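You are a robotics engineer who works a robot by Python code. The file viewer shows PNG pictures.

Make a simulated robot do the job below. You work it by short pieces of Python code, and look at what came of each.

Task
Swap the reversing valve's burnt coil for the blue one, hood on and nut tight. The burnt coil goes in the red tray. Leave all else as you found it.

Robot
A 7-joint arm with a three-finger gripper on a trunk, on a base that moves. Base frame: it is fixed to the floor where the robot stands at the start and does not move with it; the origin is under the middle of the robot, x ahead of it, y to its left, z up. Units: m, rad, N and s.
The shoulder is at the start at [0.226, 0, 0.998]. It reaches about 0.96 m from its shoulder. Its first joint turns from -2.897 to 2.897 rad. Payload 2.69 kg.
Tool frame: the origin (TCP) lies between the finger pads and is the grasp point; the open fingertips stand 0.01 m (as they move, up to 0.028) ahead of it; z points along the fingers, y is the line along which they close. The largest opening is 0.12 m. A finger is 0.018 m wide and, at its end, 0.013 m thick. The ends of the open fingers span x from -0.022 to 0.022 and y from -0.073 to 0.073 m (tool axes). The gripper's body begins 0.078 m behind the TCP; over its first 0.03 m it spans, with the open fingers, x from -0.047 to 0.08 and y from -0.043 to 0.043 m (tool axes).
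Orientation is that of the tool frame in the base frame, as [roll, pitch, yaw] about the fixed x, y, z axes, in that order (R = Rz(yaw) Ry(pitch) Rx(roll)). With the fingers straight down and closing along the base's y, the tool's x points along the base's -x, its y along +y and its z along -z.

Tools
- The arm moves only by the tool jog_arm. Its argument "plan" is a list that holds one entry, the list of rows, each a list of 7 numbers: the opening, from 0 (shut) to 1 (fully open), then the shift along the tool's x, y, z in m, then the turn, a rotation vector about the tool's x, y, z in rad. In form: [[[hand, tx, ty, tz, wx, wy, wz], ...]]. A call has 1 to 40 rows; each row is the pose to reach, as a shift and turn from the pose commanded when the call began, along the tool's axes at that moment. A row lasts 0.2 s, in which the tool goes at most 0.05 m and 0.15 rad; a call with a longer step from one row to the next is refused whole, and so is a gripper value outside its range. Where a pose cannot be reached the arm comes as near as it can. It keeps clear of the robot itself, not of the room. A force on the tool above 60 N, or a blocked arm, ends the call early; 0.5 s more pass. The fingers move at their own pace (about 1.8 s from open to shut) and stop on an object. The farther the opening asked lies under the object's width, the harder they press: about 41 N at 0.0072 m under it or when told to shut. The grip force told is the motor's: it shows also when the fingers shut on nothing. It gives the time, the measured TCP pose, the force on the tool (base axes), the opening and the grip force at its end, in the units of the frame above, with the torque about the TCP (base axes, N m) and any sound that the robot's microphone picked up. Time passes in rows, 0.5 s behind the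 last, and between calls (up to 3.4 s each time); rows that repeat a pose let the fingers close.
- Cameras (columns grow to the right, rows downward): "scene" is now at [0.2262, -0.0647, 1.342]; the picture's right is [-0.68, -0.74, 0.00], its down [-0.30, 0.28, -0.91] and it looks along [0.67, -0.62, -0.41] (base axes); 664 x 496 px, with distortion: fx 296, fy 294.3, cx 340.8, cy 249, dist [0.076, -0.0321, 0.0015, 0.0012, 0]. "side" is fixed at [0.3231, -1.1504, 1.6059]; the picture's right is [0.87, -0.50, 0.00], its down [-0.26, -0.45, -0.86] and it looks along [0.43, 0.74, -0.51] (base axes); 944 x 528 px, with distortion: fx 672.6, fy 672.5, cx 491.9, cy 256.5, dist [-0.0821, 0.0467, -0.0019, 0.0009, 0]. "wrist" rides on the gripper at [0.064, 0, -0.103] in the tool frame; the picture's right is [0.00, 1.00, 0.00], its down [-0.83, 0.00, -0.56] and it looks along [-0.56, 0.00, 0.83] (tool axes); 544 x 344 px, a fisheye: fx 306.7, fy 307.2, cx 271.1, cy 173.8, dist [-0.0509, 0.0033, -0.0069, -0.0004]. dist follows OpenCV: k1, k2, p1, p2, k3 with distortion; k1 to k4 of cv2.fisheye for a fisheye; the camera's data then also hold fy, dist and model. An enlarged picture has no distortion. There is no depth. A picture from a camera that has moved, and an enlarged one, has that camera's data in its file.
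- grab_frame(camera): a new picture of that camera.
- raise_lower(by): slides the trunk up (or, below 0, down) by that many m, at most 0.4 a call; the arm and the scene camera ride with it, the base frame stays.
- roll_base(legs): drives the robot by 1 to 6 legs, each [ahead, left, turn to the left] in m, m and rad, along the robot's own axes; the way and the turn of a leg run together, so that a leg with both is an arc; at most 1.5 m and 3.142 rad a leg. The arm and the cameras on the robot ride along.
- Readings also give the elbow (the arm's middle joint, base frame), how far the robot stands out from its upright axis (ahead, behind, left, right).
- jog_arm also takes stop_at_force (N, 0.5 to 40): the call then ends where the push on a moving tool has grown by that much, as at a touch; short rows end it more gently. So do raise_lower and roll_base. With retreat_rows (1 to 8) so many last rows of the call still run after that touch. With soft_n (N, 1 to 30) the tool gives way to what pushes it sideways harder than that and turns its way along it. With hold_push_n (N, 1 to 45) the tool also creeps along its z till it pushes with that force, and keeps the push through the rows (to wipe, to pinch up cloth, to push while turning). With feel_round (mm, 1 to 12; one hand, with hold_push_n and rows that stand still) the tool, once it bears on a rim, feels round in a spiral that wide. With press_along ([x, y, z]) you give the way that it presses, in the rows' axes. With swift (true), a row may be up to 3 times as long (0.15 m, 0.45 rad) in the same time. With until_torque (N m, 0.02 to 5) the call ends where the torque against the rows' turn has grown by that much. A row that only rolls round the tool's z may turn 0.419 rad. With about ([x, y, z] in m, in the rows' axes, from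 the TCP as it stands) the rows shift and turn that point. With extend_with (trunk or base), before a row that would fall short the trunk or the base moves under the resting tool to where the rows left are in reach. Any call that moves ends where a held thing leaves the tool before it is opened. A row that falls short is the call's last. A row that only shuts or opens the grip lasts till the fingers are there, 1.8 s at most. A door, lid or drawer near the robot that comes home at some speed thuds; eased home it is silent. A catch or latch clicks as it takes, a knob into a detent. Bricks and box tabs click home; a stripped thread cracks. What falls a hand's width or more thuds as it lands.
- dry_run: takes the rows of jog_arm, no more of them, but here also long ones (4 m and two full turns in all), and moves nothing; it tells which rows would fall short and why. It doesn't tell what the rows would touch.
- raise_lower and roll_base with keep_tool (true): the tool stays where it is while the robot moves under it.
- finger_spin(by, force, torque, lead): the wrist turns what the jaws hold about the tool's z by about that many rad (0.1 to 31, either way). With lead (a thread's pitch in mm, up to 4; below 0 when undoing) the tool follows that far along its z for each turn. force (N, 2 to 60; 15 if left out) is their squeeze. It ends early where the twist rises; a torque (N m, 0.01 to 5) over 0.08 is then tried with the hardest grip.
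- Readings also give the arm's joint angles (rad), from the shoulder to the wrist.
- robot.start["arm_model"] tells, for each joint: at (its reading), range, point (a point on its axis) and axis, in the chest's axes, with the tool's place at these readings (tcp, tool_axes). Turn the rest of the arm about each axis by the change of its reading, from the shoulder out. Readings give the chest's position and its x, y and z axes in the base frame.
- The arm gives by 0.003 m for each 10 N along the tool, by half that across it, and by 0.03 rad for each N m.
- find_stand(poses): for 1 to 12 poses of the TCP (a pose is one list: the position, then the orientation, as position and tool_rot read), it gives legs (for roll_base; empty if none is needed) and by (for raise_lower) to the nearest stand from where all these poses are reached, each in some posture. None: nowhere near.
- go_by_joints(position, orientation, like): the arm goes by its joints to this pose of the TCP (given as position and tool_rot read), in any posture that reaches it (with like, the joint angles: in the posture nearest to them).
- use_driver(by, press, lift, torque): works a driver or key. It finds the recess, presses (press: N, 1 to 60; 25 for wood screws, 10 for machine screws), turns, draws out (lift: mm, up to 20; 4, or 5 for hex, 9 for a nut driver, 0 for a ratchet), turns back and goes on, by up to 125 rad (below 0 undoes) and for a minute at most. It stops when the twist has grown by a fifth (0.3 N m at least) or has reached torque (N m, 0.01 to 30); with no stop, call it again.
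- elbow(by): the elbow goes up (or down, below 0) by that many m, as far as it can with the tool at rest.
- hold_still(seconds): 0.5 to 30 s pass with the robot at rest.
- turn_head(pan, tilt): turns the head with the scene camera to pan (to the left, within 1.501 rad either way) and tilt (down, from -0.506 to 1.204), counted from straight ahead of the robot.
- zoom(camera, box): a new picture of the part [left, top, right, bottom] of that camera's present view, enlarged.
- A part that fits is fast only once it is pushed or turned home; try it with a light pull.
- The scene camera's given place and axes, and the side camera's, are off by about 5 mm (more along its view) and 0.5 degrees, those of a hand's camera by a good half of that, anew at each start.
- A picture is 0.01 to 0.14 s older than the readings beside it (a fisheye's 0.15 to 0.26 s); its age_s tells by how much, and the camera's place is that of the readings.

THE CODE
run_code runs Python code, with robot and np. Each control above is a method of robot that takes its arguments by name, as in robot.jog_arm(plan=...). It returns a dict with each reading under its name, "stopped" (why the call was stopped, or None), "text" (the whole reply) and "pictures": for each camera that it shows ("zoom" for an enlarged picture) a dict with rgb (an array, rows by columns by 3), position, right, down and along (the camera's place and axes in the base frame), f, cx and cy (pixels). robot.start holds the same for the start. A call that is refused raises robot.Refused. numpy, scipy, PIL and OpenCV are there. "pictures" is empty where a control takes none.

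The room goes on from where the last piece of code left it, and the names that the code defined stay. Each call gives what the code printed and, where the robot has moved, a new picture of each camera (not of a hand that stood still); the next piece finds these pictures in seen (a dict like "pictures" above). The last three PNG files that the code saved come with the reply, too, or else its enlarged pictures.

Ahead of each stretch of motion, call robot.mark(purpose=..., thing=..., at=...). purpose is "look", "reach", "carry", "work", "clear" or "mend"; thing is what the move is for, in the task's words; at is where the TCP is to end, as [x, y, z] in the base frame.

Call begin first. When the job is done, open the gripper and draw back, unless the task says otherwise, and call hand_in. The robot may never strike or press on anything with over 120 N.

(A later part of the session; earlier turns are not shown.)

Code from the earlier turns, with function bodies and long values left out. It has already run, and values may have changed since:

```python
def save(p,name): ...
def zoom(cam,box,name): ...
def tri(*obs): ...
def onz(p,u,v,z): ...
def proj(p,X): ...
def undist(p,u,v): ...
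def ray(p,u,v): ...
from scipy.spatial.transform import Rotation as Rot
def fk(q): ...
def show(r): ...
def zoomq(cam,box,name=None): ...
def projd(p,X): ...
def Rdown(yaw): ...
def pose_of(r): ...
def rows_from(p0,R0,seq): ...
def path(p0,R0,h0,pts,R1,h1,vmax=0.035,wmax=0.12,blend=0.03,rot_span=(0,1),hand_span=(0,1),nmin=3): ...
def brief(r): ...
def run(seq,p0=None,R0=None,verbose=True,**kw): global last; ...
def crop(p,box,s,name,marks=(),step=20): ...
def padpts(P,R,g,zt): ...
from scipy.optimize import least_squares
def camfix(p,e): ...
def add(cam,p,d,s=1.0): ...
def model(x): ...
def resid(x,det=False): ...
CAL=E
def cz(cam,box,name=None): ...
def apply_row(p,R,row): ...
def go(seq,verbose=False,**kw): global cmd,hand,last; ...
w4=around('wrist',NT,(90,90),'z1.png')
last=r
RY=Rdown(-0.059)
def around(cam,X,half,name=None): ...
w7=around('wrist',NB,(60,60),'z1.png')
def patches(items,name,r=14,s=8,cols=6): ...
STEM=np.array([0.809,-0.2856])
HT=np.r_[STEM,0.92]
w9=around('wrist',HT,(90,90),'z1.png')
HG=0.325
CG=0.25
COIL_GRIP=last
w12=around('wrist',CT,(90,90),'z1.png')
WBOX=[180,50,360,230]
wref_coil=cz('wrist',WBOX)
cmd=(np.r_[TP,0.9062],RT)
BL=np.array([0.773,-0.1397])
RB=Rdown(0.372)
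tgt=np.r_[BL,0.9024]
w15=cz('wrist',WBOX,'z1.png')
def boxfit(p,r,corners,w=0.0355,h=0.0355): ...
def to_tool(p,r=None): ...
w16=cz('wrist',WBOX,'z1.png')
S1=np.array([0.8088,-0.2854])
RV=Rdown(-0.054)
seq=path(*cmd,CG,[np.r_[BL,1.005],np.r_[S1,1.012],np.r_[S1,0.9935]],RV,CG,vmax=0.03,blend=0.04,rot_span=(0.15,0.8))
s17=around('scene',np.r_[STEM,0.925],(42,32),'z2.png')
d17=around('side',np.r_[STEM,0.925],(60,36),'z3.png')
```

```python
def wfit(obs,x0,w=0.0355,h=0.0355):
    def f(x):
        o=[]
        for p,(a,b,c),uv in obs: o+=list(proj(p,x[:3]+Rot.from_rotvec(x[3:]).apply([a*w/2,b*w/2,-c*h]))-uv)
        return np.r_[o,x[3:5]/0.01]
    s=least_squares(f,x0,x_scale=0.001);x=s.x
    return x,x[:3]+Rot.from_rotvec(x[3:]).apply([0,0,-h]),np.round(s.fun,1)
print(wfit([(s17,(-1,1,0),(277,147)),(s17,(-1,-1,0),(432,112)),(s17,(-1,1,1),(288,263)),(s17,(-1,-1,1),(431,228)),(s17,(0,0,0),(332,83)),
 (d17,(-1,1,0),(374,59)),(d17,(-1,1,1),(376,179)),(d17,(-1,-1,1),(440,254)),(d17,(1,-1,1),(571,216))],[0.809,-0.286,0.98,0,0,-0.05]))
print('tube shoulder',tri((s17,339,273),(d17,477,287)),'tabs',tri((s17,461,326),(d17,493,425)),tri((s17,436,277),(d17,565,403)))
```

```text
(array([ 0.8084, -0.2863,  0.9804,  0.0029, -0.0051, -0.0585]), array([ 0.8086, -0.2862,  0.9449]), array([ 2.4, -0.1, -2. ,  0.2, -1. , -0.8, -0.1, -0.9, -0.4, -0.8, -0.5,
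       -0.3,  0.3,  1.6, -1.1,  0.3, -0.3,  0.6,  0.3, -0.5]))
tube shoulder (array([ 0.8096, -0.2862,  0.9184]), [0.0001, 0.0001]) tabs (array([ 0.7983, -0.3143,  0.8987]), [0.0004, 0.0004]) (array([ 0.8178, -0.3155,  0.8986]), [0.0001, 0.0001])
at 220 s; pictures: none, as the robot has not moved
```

```python
S1=np.array([0.8097,-0.2853]);RV=Rdown(-0.052)
robot.mark(purpose='carry',thing="blue coil",at=[*S1.tolist(),0.932])
zs=list(np.arange(0.989,0.940,-0.005))+[0.9405,0.9375,0.935,0.933,0.931,0.929]
r=go([(np.r_[S1,z],RV,CG) for z in zs],stop_at_force=5,verbose=True)
w18=cz('wrist',WBOX,'z1.png');s18=around('scene',np.r_[STEM,0.905],(32,24),'z2.png');d18=around('side',np.r_[STEM,0.905],(45,28),'z3.png')
```

```text
time: 224.3
position: [0.8097, -0.2851, 0.9329]
tool_rot: [-3.14, 0.002, -0.053]
force: [0.1, 1.7, 0.1]
moment: [-0.01, -0.01, 0.01]
finger_gap: 0.036
grasp_force: 31.7
joint angles: [-1.157, 1.866, 1.306, 1.948, 1.196, 1.7, -1.258]
elbow: [0.6872, 0.0486, 1.1121]
joints allow a turn about the tool's z of: [4.363, -1.745]
trunk travel left (down, up): [-0.574, 0.039]
robot x, y, heading: [0.1987, -0.044, -0.458]
stands out: [0.737, 0.306, 0.372, 0.306]
chest position: [0.3132, -0.1021, 0.9962]
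chest axes: [[0.8978, -0.4405, 0.0], [0.4405, 0.8978, 0.0], [0.0, 0.0, 1.0]]
head pan, tilt: [0.049, 0.721]
stopped in row 16: the force on the tool changed by as much as was asked; the commanded pose now lies on the row's line, as far along as the tool got
at 224 s; pictures: scene, wrist, side, z1.png, z2.png, z3.png
```

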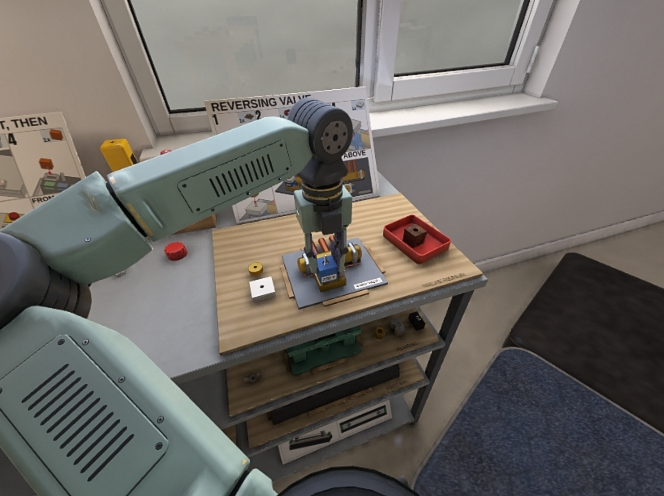

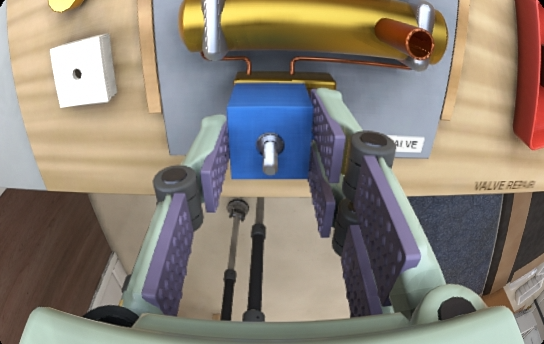

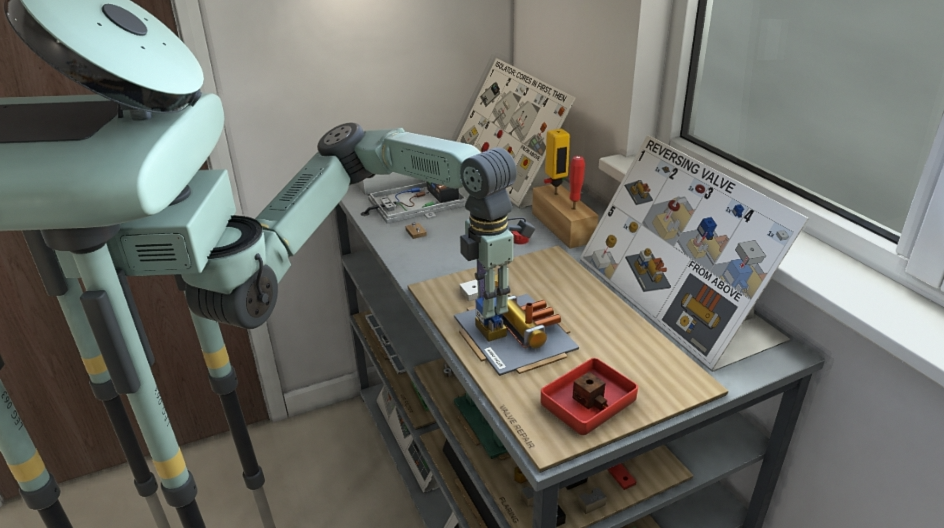

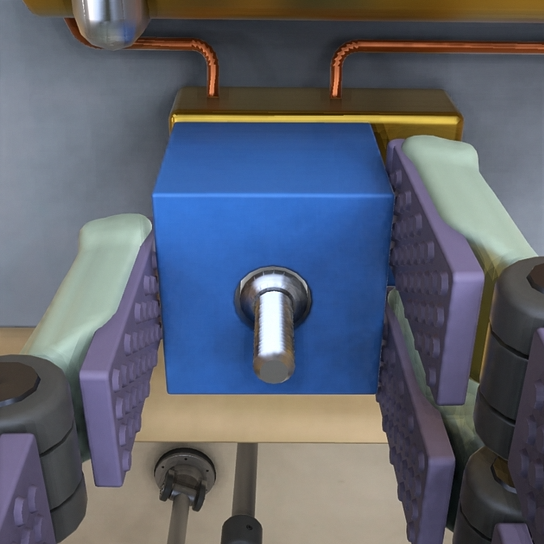

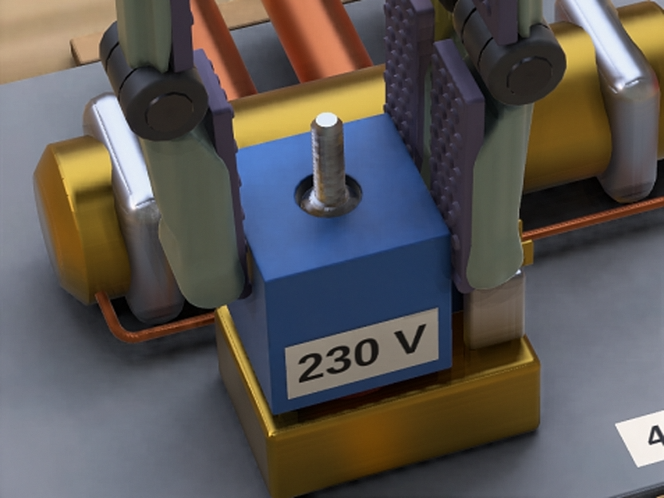

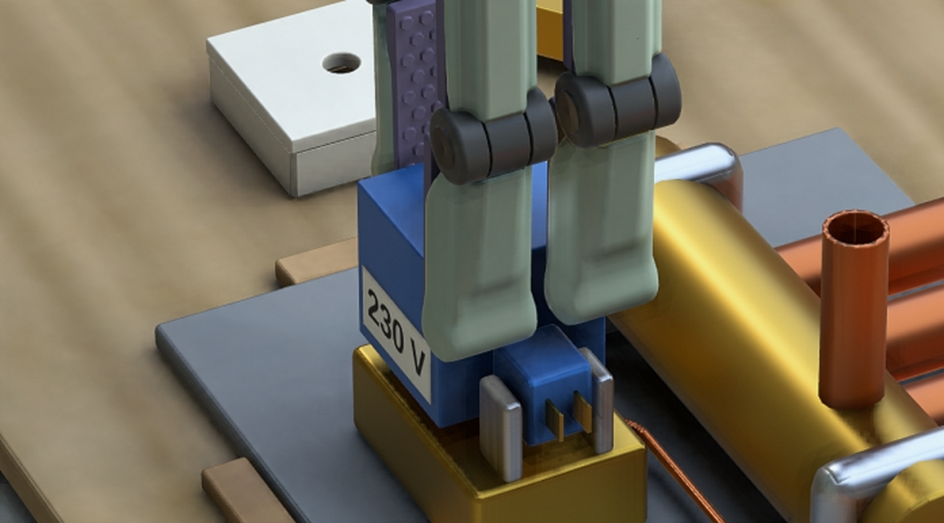

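```python
sH=around('scene',np.array([0.87,-0.16,0.868]),(36,27),'z1.png');dH=around('side',np.array([0.87,-0.16,0.868]),(45,28),'z2.png')
print(onz(d18,342,63,0.8682),proj(sH,onz(d18,342,63,0.8682)))
```

```text
[ 0.8464 -0.1611  0.8682] [360.2338 321.4891]
at 224 s; pictures: z1.png, z2.png
```

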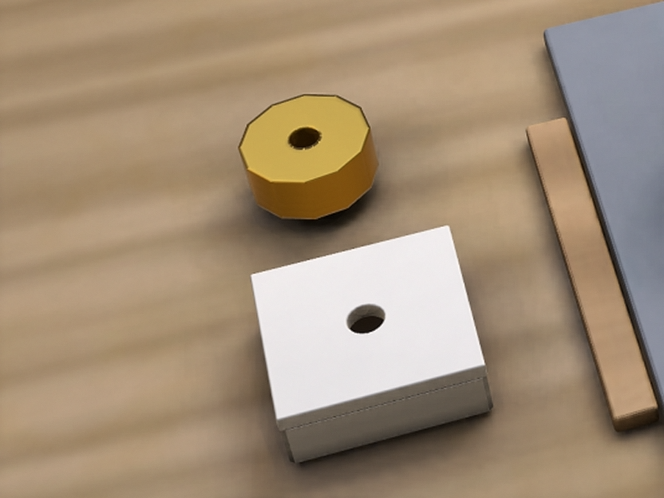

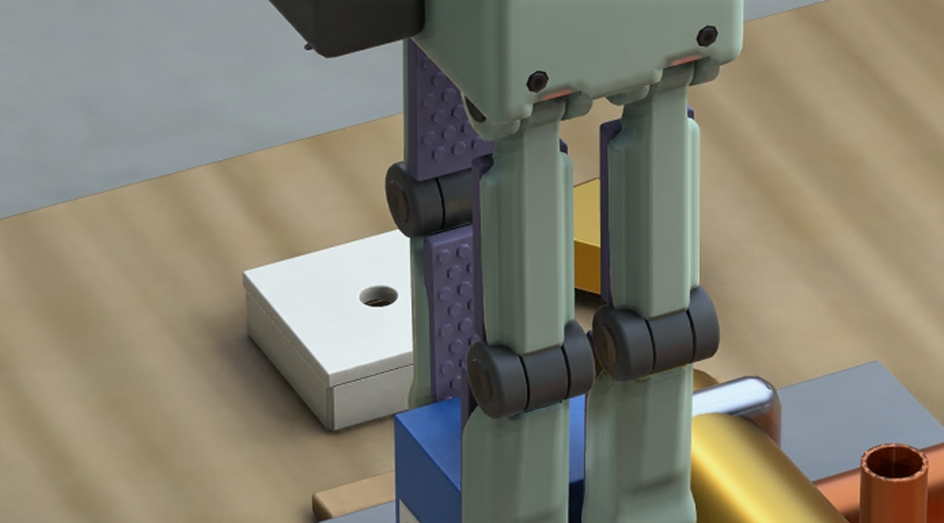

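```python
hc,e=tri((sH,366,319),(dH,378.5,296));print('hood',hc,e)
print('nut',onz(sH,305,138,0.8707))
a,b=onz(sH,276,418,hc[2]),onz(sH,485,366,hc[2]);print('hood yaw',np.arctan2(-(a-b)[0],(a-b)[1]))
cmd=(np.r_[S1,0.9325],RV)
robot.mark(purpose='clear',thing="blue coil",at=[*S1.tolist(),0.9325])
r=go([(np.r_[S1,0.9322],RV,CG),(np.r_[S1,0.9322],RV,0.40)])
H1=np.array([0.8456,-0.1615]);tgt=np.r_[H1,0.8838]
robot.mark(purpose='reach',thing="hood",at=tgt.tolist())
seq=path(*cmd,0.40,[np.r_[S1,0.992],np.r_[H1,0.985],tgt],RY,0.47,vmax=0.03,blend=0.03,hand_span=(0.15,0.6))
r=go(seq)
w19=cz('wrist',WBOX,'z1.png');s19=around('scene',np.r_[STEM,0.905],(32,24),'z2.png');d19=around('side',np.r_[STEM,0.905],(45,28),'z3.png')
```

```text
hood [ 0.8455 -0.1624  0.8693] [0.0, 0.0]
nut [ 0.9053 -0.161   0.8707]
hood yaw -0.07646359034699399
t 225.1 pos [0.8096, -0.285, 0.9316] rot [-3.14, 0.002, -0.053] F [-1.0, 0.7, 0.1] M [0.06, 0.0, 0.0] gap 0.0484 grip 0.1 stopped None
t 228.4 pos [0.846, -0.1608, 0.884] rot [3.141, 0.0, -0.055] F [1.1, -0.2, 0.5] M [0.0, -0.02, 0.0] gap 0.0567 grip 0.1 stopped None
at 228 s; pictures: scene, wrist, side, z1.png, z2.png, z3.png
```

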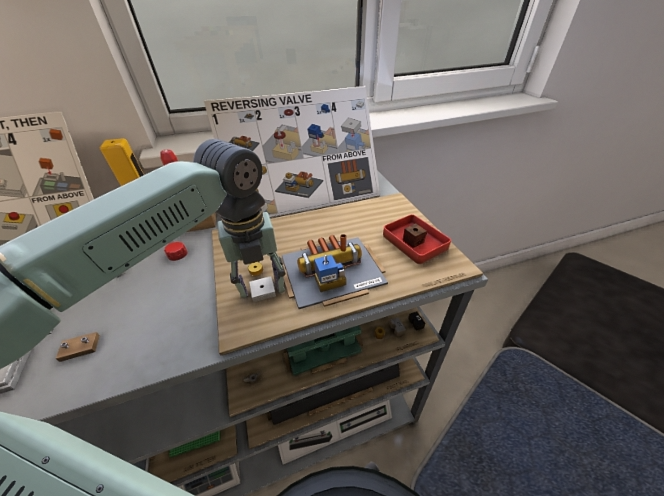

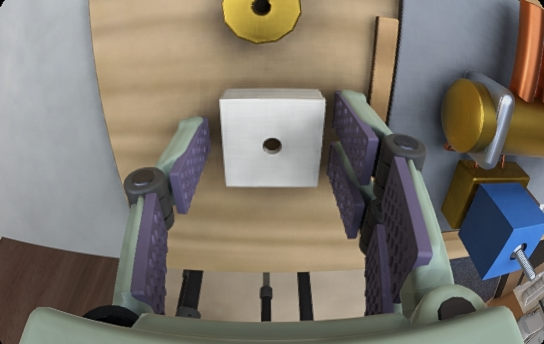

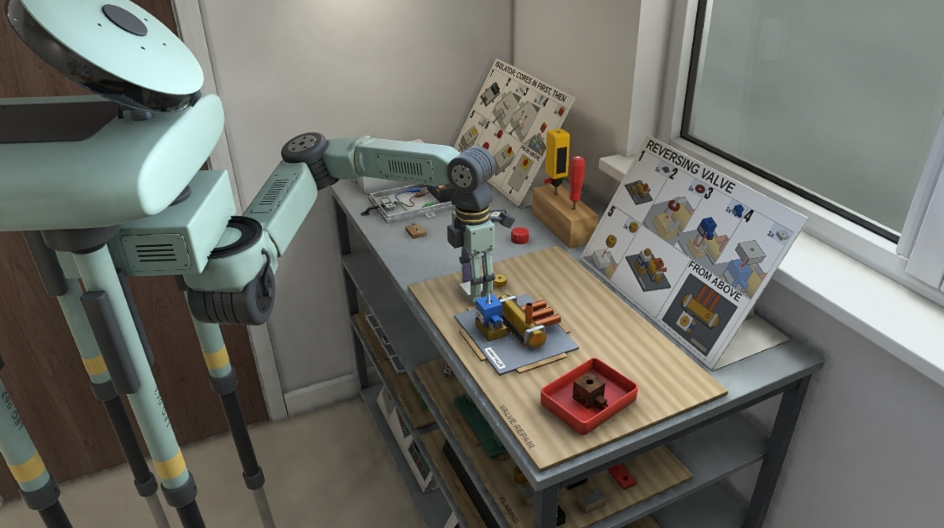

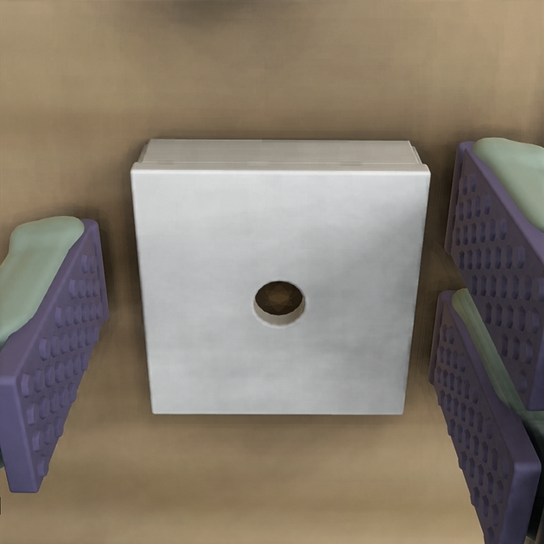

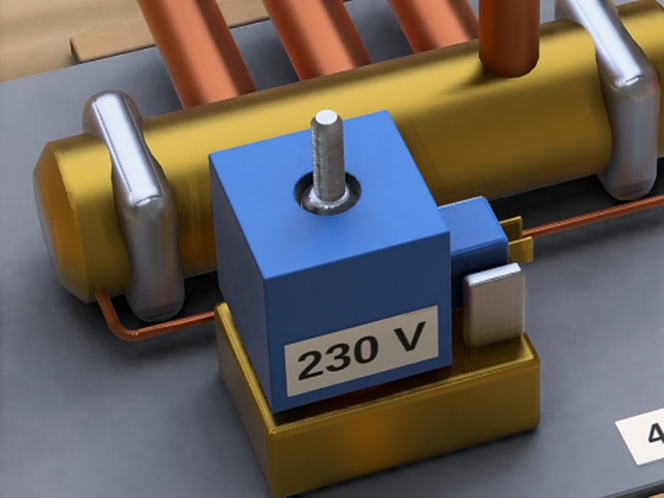

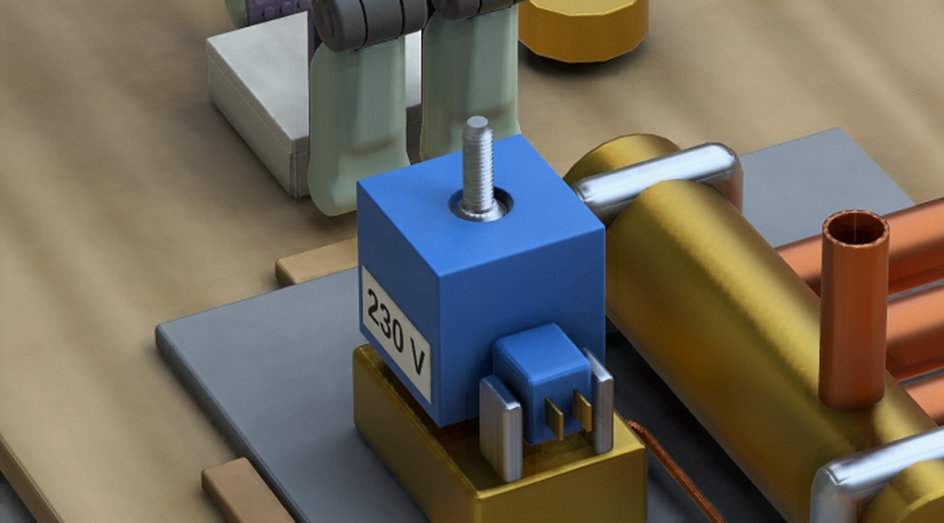

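```python
tgt=np.r_[H1+[0,-0.0008],0.8838]
robot.mark(purpose='reach',thing="hood",at=tgt.tolist())
r=go([(tgt,RY,0.41),(tgt,RY,HG),(tgt,RY,HG),(tgt,RY,HG)])
w20=cz('wrist',WBOX)
S2=np.array([0.8100,-0.2853])
robot.mark(purpose='carry',thing="hood",at=[*S2.tolist(),0.9385])
seq=path(*cmd,HG,[np.r_[tgt[:2],0.99],np.r_[S2,0.995],np.r_[S2,0.9635]],RV,HG,vmax=0.03,blend=0.03)
print(np.round([s[0] for s in seq],3))
r=go(seq)
w21=cz('wrist',WBOX,'z1.png');s21=around('scene',np.r_[STEM,0.93],(32,24),'z2.png');d21=around('side',np.r_[STEM,0.93],(45,28),'z3.png')
```

```text
t 230.0 pos [0.8461, -0.1621, 0.8842] rot [3.139, -0.001, -0.06] F [0.3, -0.1, -0.4] M [-0.01, 0.03, 0.01] gap 0.0434 grip 23.9 stopped None
[[ 0.846 -0.162  0.888]
 [ 0.846 -0.162  0.899]
 [ 0.846 -0.162  0.917]
 [ 0.846 -0.162  0.939]
 [ 0.846 -0.162  0.964]
 [ 0.842 -0.175  0.987]
 [ 0.834 -0.201  0.992]
 [ 0.827 -0.227  0.993]
 [ 0.82  -0.251  0.994]
 [ 0.814 -0.272  0.991]
 [ 0.811 -0.283  0.979]
 [ 0.81  -0.285  0.968]
 [ 0.81  -0.285  0.964]]
t 232.9 pos [0.8085, -0.2843, 0.9648] rot [-3.137, 0.001, -0.052] F [-0.2, -0.1, -0.7] M [0.0, 0.03, 0.01] gap 0.0434 grip 23.7 stopped None
at 233 s; pictures: scene, wrist, side, z1.png, z2.png, z3.png
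```

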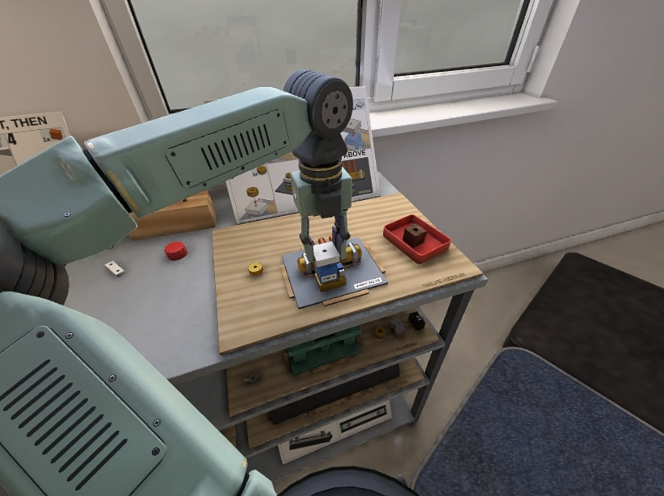

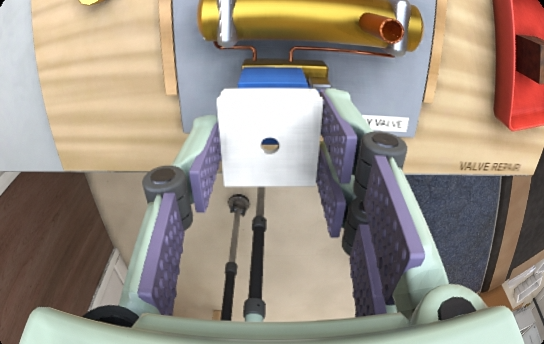

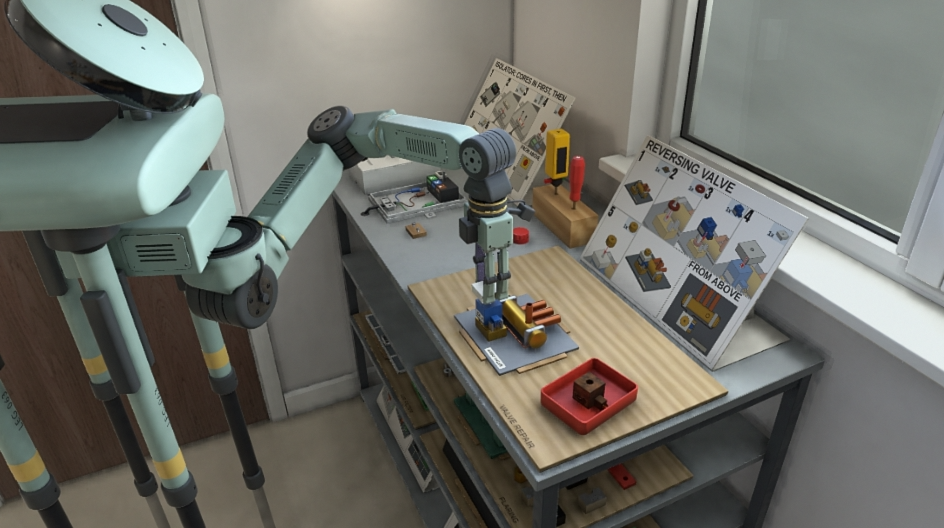

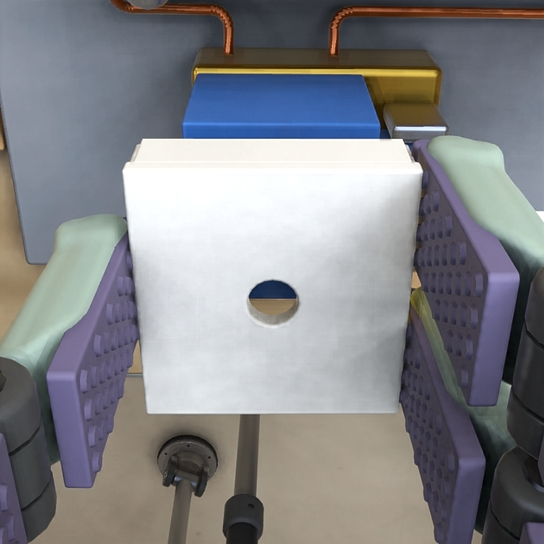

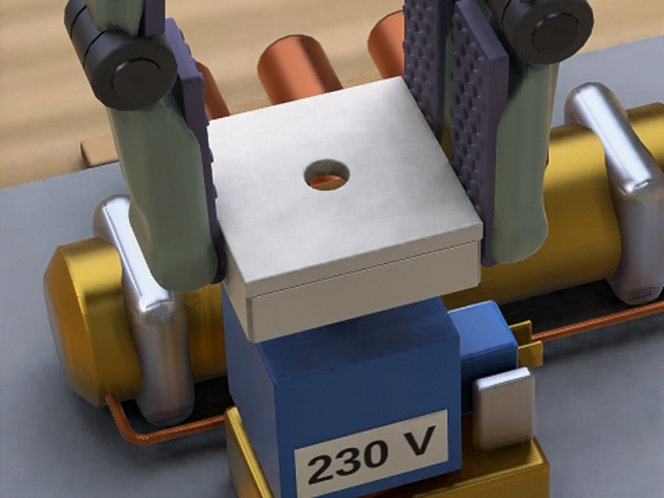

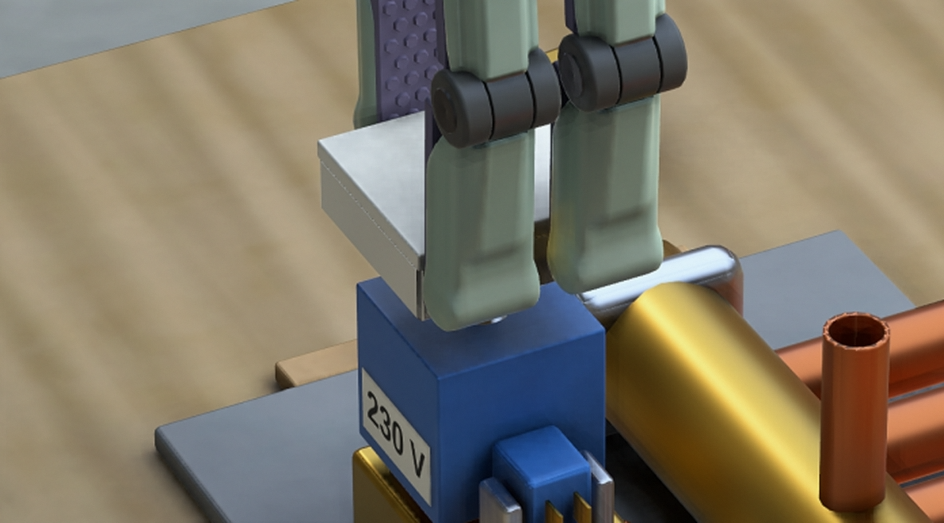

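```python
hx=wfit([(s21,(-1,1,0),(245,284)),(s21,(-1,-1,0),(483,226)),(s21,(1,-1,0),(402,76)),(s21,(0,0,0),(326.5,174.5)),
 (d21,(-1,1,0),(317,141)),(d21,(-1,-1,0),(417,256))],[0.809,-0.286,0.95,0,0,-0.05],w=0.0435);print(hx)
cx_=wfit([(s21,(-1,1,0),(274,374)),(s21,(-1,-1,0),(459,331)),(s21,(-1,-1,1),(461,470)),
 (d21,(-1,1,0),(357,284)),(d21,(-1,-1,0),(438,377)),(d21,(1,-1,0),(605,329))],[0.809,-0.286,0.92,0,0,-0.05]);print(cx_)
c19=wfit([(s19,(-1,1,0),(265,278)),(s19,(-1,-1,0),(450,232)),(s19,(1,-1,0),(387,110)),(s19,(1,1,0),(209,154)),(s19,(-1,-1,1),(452,366)),
 (d19,(-1,1,0),(357,182)),(d19,(-1,-1,0),(439,277)),(d19,(1,-1,0),(605,228)),(d19,(1,1,0),(521,134))],[0.809,-0.286,0.92,0,0,-0.05]);print(c19)
print('stud',tri((s19,327,117),(d19,477,122)))
```

```text
(array([ 0.8088, -0.2843,  0.9506,  0.0036, -0.0028, -0.052 ]), array([ 0.8089, -0.2841,  0.9151]), array([-0.5, -0.8, -0.5, -1.6,  0.3, -0.3, -0.1,  1. , -0.5,  0.5, -0.7,
        1.2,  0.4, -0.3]))
(array([ 0.8103, -0.2859,  0.9198,  0.0104,  0.0118, -0.0573]), array([ 0.8099, -0.2855,  0.8843]), array([ 0.1,  4.2,  1.1,  1.2,  0.1, -2.6,  1.1, -4.2,  0.2,  0.1,  0.7,
        1.4,  1. ,  1.2]))
(array([ 0.8102, -0.2857,  0.9191,  0.0059,  0.0034, -0.0485]), array([ 0.8101, -0.2855,  0.8836]), array([-0.3,  1.1,  0.3, -0.8,  0.1, -0.3, -0.3, -0.5, -0.4, -0.9,  0. ,
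       -0.6, -0.5,  0.5, -0.1,  0.7, -0.3,  0.8,  0.6,  0.3]))
stud (array([ 0.8094, -0.286 ,  0.9386]), [0.0001, 0.0001])
at 233 s; pictures: none, as the robot has not moved
```

```python
S2=np.array([0.8099,-0.2866])
robot.mark(purpose='carry',thing="hood",at=[*S2.tolist(),0.938])
zs=[0.9615,0.959,0.9565,0.954,0.951,0.947,0.9435,0.9405,0.938,0.936,0.934]
r=go([(np.r_[S2,z],RV,HG) for z in zs],stop_at_force=5,verbose=True)
w22=cz('wrist',WBOX,'z1.png');s22=around('scene',HT,(32,24),'z2.png');d22=around('side',HT,(45,28),'z3.png')
```

```text
time: 235.8
position: [0.8093, -0.2864, 0.9371]
tool_rot: [-3.139, 0.001, -0.052]
force: [-0.3, 0.7, 0.1]
moment: [0.02, 0.02, -0.01]
finger_gap: 0.0434
grasp_force: 23.6
joint angles: [-1.175, 1.948, 1.344, 1.939, 1.138, 1.637, -1.227]
elbow: [0.6748, 0.0471, 1.1339]
joints allow a turn about the tool's z of: [4.363, -1.047]
trunk travel left (down, up): [-0.573, 0.04]
robot x, y, heading: [0.1987, -0.044, -0.458]
stands out: [0.738, 0.306, 0.368, 0.306]
chest position: [0.3149, -0.1019, 0.996]
chest axes: [[0.8978, -0.4405, 0.0], [0.4405, 0.8978, 0.0], [0.0, 0.0, 1.0]]
head pan, tilt: [0.049, 0.721]
stopped in row 11: the force on the tool changed by as much as was asked; the commanded pose now lies on the row's line, as far along as the tool got
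at 236 s; pictures: scene, wrist, side, z1.png, z2.png, z3.png
```

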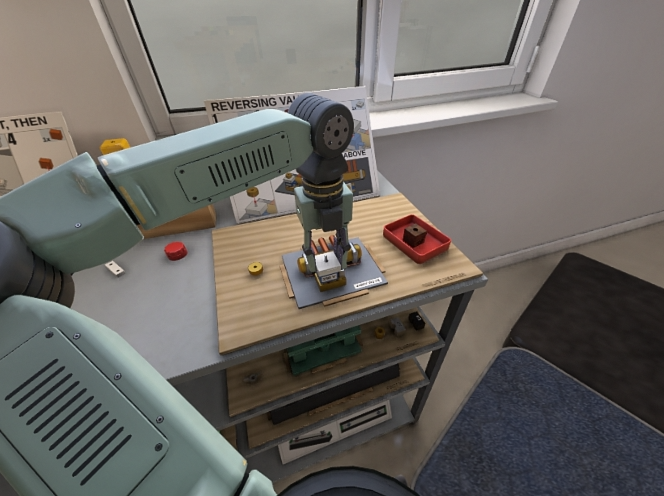

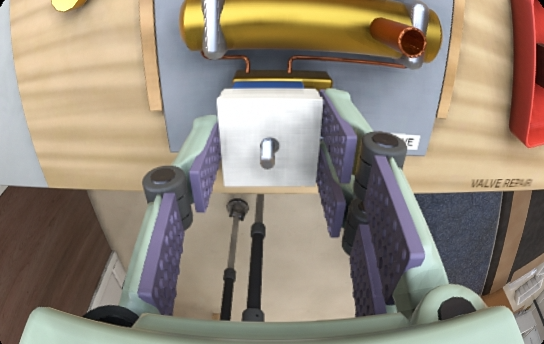

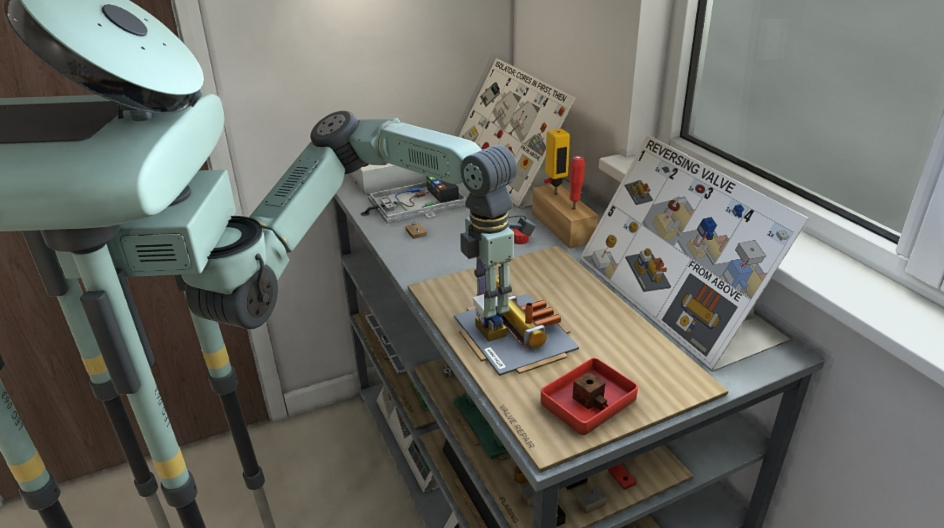

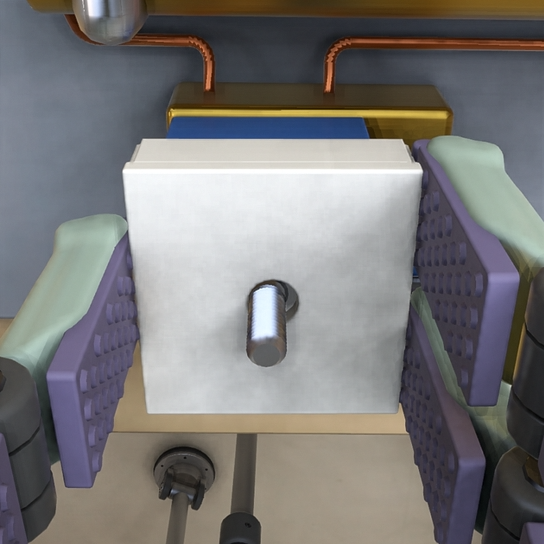

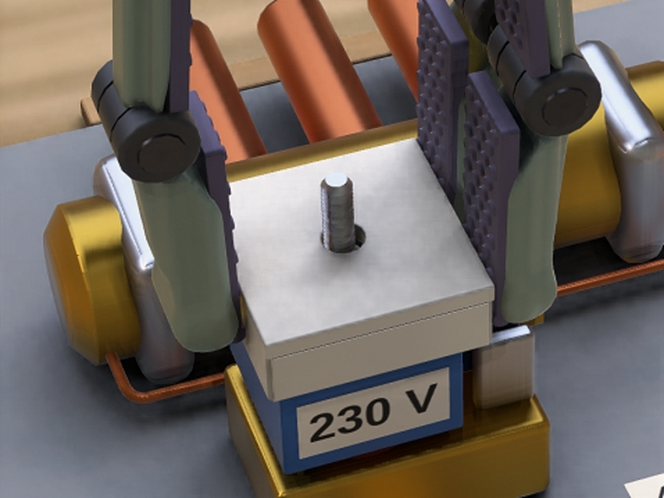

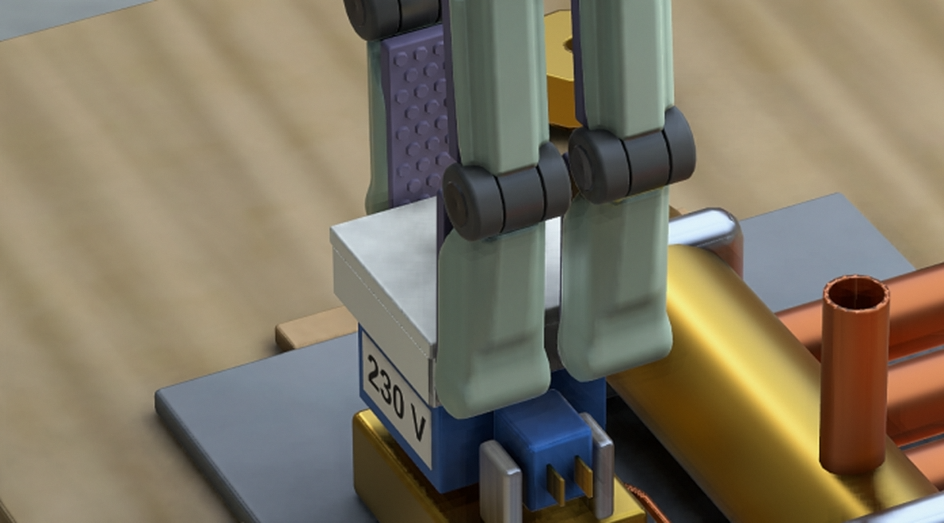

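```python
cmd=(np.r_[S2,0.9372],RV)
S2b=S2+[0,0.0007]
robot.mark(purpose='clear',thing="hood",at=[*S2b.tolist(),0.937])
r=go([(np.r_[S2b,0.9372],RV,HG),(np.r_[S2b,0.9372],RV,0.46)])
N1=np.array([0.9053,-0.161]);tgt=np.r_[N1,0.8853];RN=Rdown(-0.03)
robot.mark(purpose='reach',thing="reversing valve's nut",at=tgt.tolist())
seq=path(*cmd,0.46,[np.r_[S2b,0.992],np.r_[N1,0.985],tgt],RN,0.35,vmax=0.03,blend=0.03,hand_span=(0.25,0.7))
r=go(seq)
w23=cz('wrist',WBOX,'z1.png');s23=around('scene',HT,(32,24),'z2.png');d23=around('side',HT,(45,28),'z3.png')
```

```text
t 236.6 pos [0.8093, -0.2866, 0.9373] rot [-3.139, 0.001, -0.052] F [0.5, 0.1, -0.1] M [-0.04, 0.0, -0.01] gap 0.055 grip 0.1 stopped None
t 239.9 pos [0.9036, -0.1603, 0.8865] rot [3.139, 0.003, -0.029] F [0.1, 0.9, -0.9] M [0.01, -0.02, 0.0] gap 0.0423 grip 0.0 stopped None
at 240 s; pictures: scene, wrist, side, z1.png, z2.png, z3.png
```

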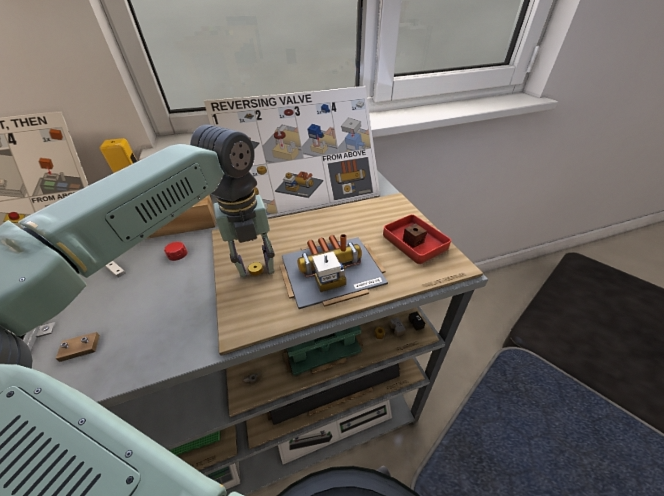

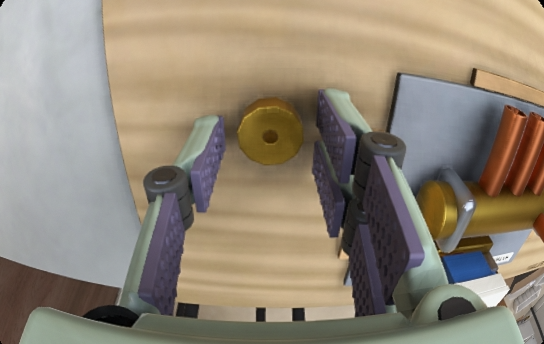

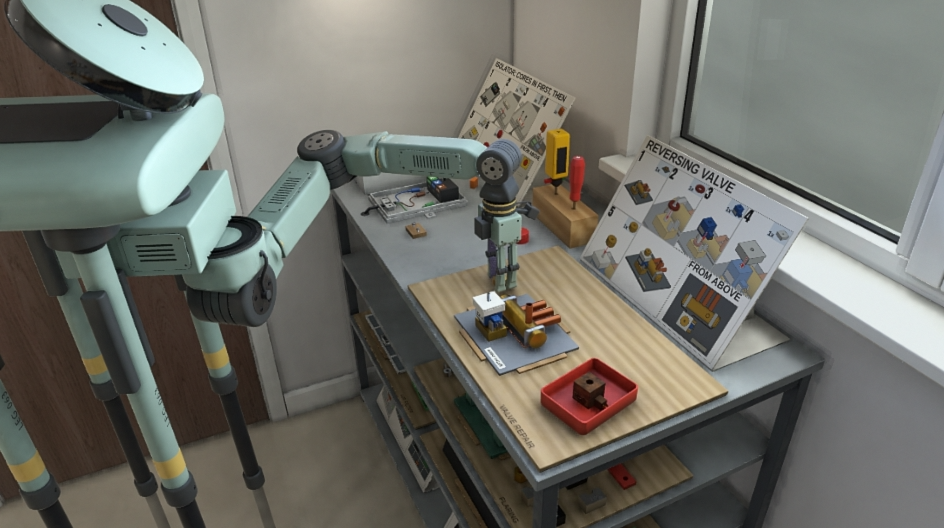

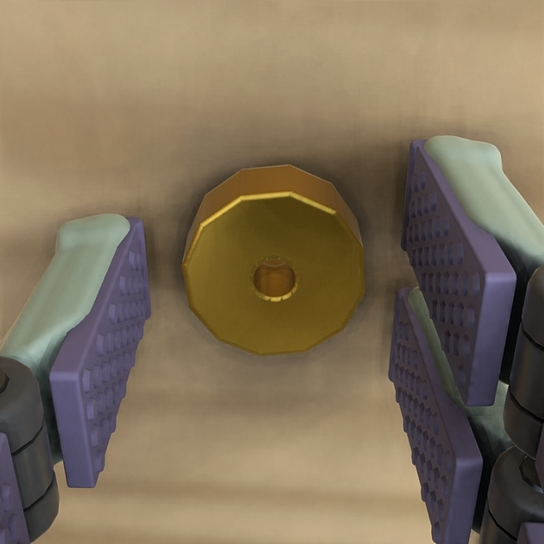

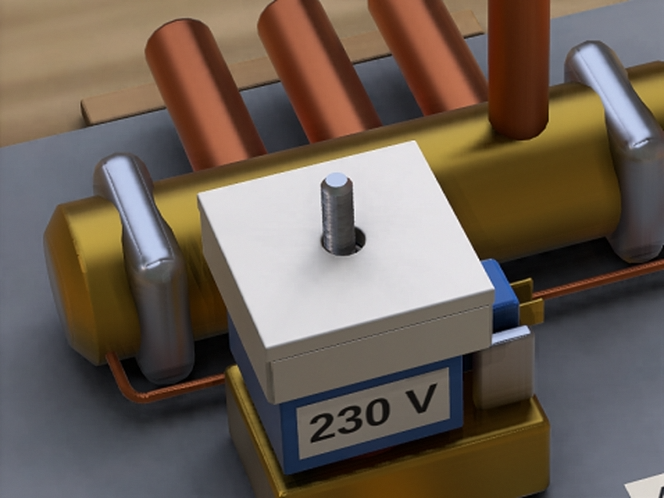

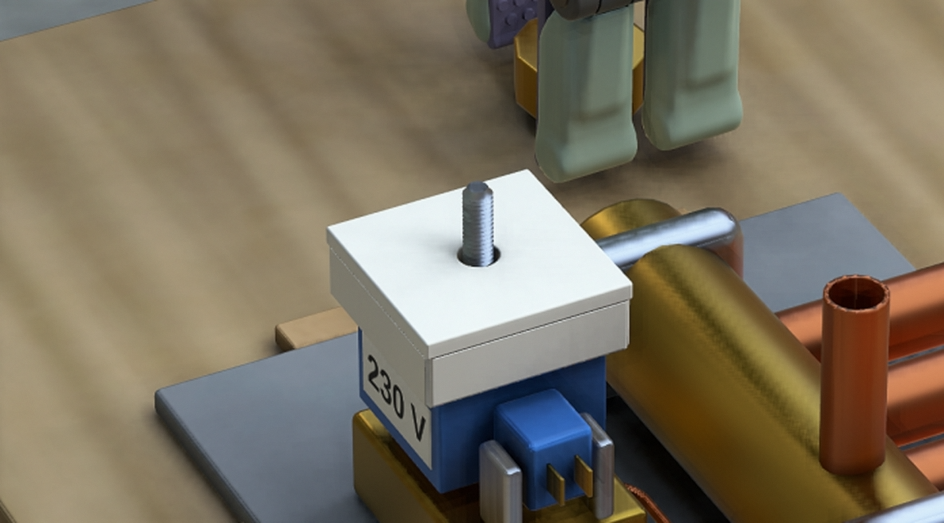

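```python
print(onz(to_tool(w23),275,278,0.0158))
tgt=np.r_[N1+[0.0014,-0.0004],0.8847];NG=0.19
robot.mark(purpose='reach',thing="reversing valve's nut",at=tgt.tolist())
r=go([(tgt,RN,0.30),(tgt,RN,0.27),(tgt,RN,NG),(tgt,RN,NG),(tgt,RN,NG)])
w24=cz('wrist',WBOX)
S3=np.array([0.8095,-0.2857])
robot.mark(purpose='carry',thing="reversing valve's nut",at=[*S3.tolist(),0.959])
seq=path(*cmd,NG,[np.r_[tgt[:2],0.995],np.r_[S3,1.0],np.r_[S3,0.9745]],RN,NG,vmax=0.03,blend=0.03)
print(np.round([s[0] for s in seq],3))
r=go(seq)
w25=cz('wrist',WBOX,'z1.png');s25=around('scene',np.r_[STEM,0.94],(28,21),'z2.png');d25=around('side',np.r_[STEM,0.94],(45,28),'z3.png')
```

```text
[0.0023 0.0017 0.0158]
t 241.6 pos [0.9056, -0.1624, 0.8853] rot [3.137, 0.003, -0.029] F [-0.2, 0.5, -0.7] M [0.0, 0.0, 0.0] gap 0.0278 grip 23.4 stopped None
[[ 0.907 -0.161  0.889]
 [ 0.907 -0.161  0.9  ]
 [ 0.907 -0.161  0.917]
 [ 0.907 -0.161  0.939]
 [ 0.907 -0.161  0.964]
 [ 0.901 -0.169  0.989]
 [ 0.884 -0.19   0.996]
 [ 0.866 -0.213  0.997]
 [ 0.849 -0.235  0.998]
 [ 0.833 -0.255  0.999]
 [ 0.82  -0.272  0.998]
 [ 0.812 -0.283  0.989]
 [ 0.81  -0.286  0.978]
 [ 0.81  -0.286  0.974]]
t 244.7 pos [0.8104, -0.2862, 0.9737] rot [3.137, 0.003, -0.029] F [0.7, -0.1, -1.3] M [0.0, 0.01, 0.01] gap 0.0278 grip 24.3 stopped None
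at 245 s; pictures: scene, wrist, side, z1.png, z2.png, z3.png
```

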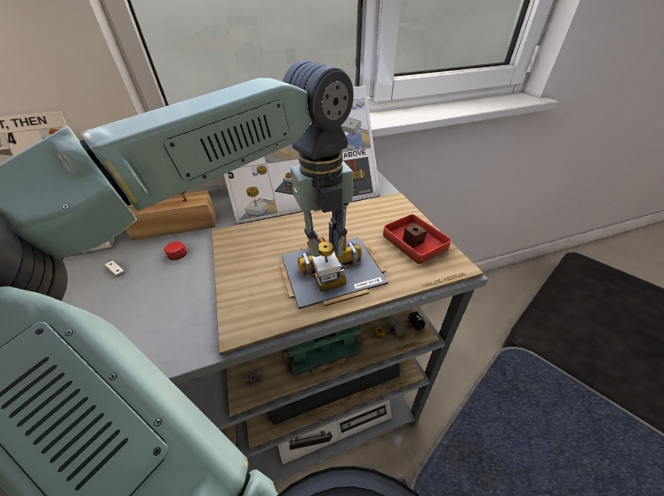

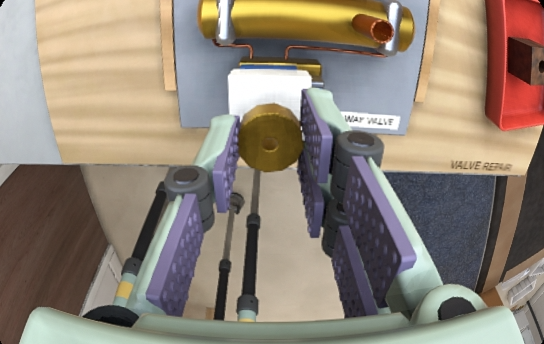

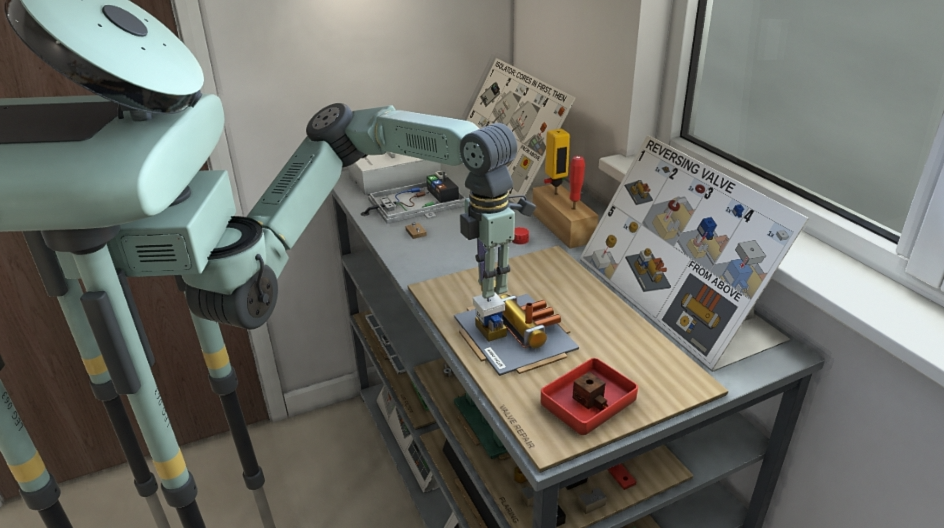

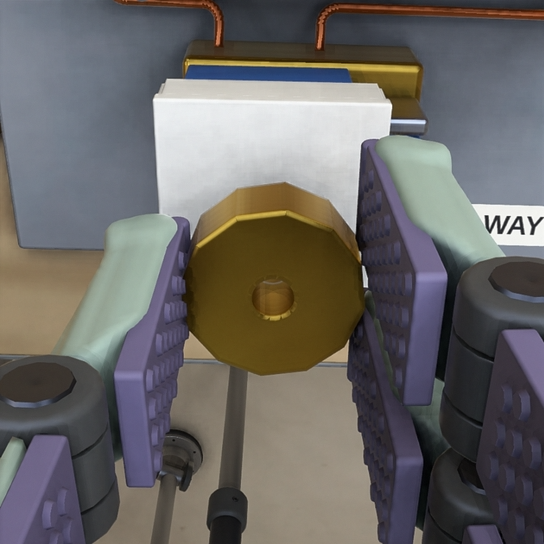

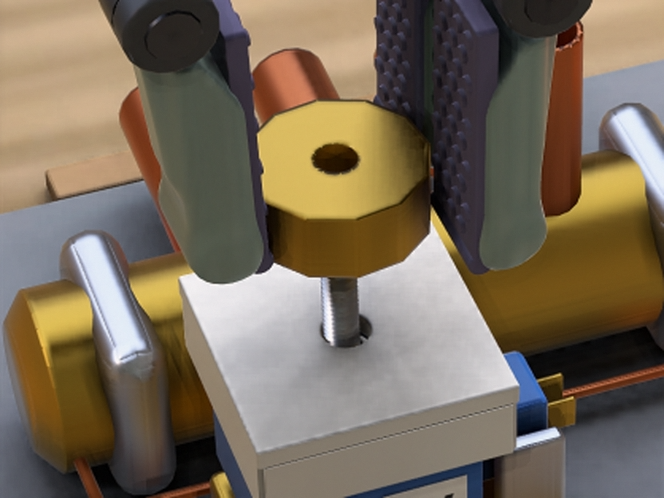

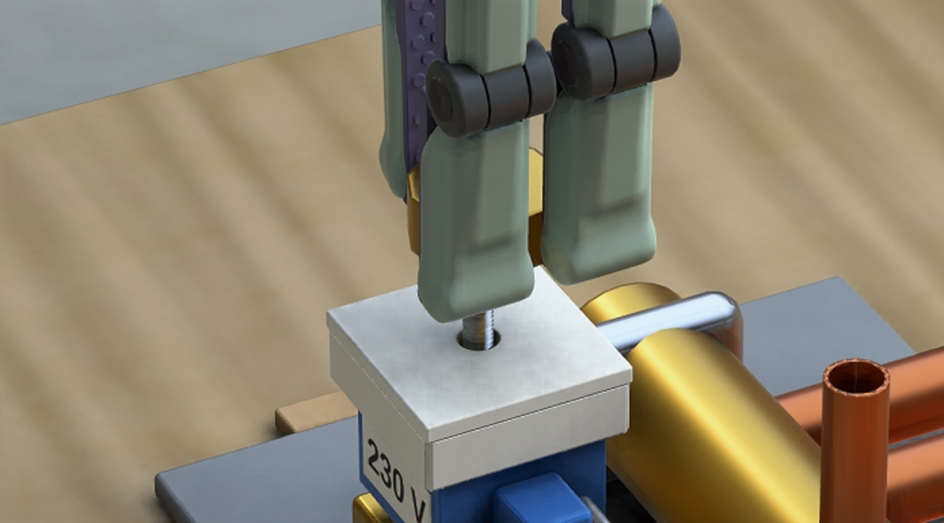

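```python
stud=np.array([0.8094,-0.286,0.9386])
print('stud base in scene',proj(s25,[0.8094,-0.286,0.9234]),'side',proj(d25,[0.8094,-0.286,0.9234]))
print('in hand',onz(to_tool(w25),273,298,0.0148))
def nutverts(c,yaw,R_=0.01505): return [np.array(c)+[R_*np.cos(yaw+np.pi/12+k*np.pi/6),R_*np.sin(yaw+np.pi/12+k*np.pi/6),0] for k in range(12)]
for z in (0.957,0.958,0.959,0.960,0.961):
    c=onz(s25,335,158,z);u=[proj(d25,v) for v in nutverts(c,-0.03)];i=np.argmin([a[0] for a in u]);print(z,c,'side left vertex',u[i])
crop(d25,(390,130,570,290),6,'z1.png',[proj(d25,v) for v in nutverts(onz(s25,335,158,0.959),-0.03)])
crop(s25,(240,80,450,360),4,'z2.png',[proj(s25,v) for v in nutverts(onz(s25,335,158,0.959),-0.03)]+[proj(s25,[0.8094,-0.286,z]) for z in (0.9234,0.93,0.9386,0.959)])
```

```text
stud base in scene [341.7044 329.3955] side [477.1569 337.5573]
in hand [-0.0007  0.0014  0.0148]
0.957 [ 0.8125 -0.2874  0.957 ] side left vertex [416.2323 199.9703]
0.958 [ 0.8114 -0.287   0.958 ] side left vertex [410.0551 196.1822]
0.959 [ 0.8103 -0.2866  0.959 ] side left vertex [403.8706 192.3896]
0.96 [ 0.8092 -0.2863  0.96  ] side left vertex [397.6788 188.5924]
0.961 [ 0.8081 -0.2859  0.961 ] side left vertex [391.4797 184.7908]
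at 245 s; pictures: z1.png, z2.png
```

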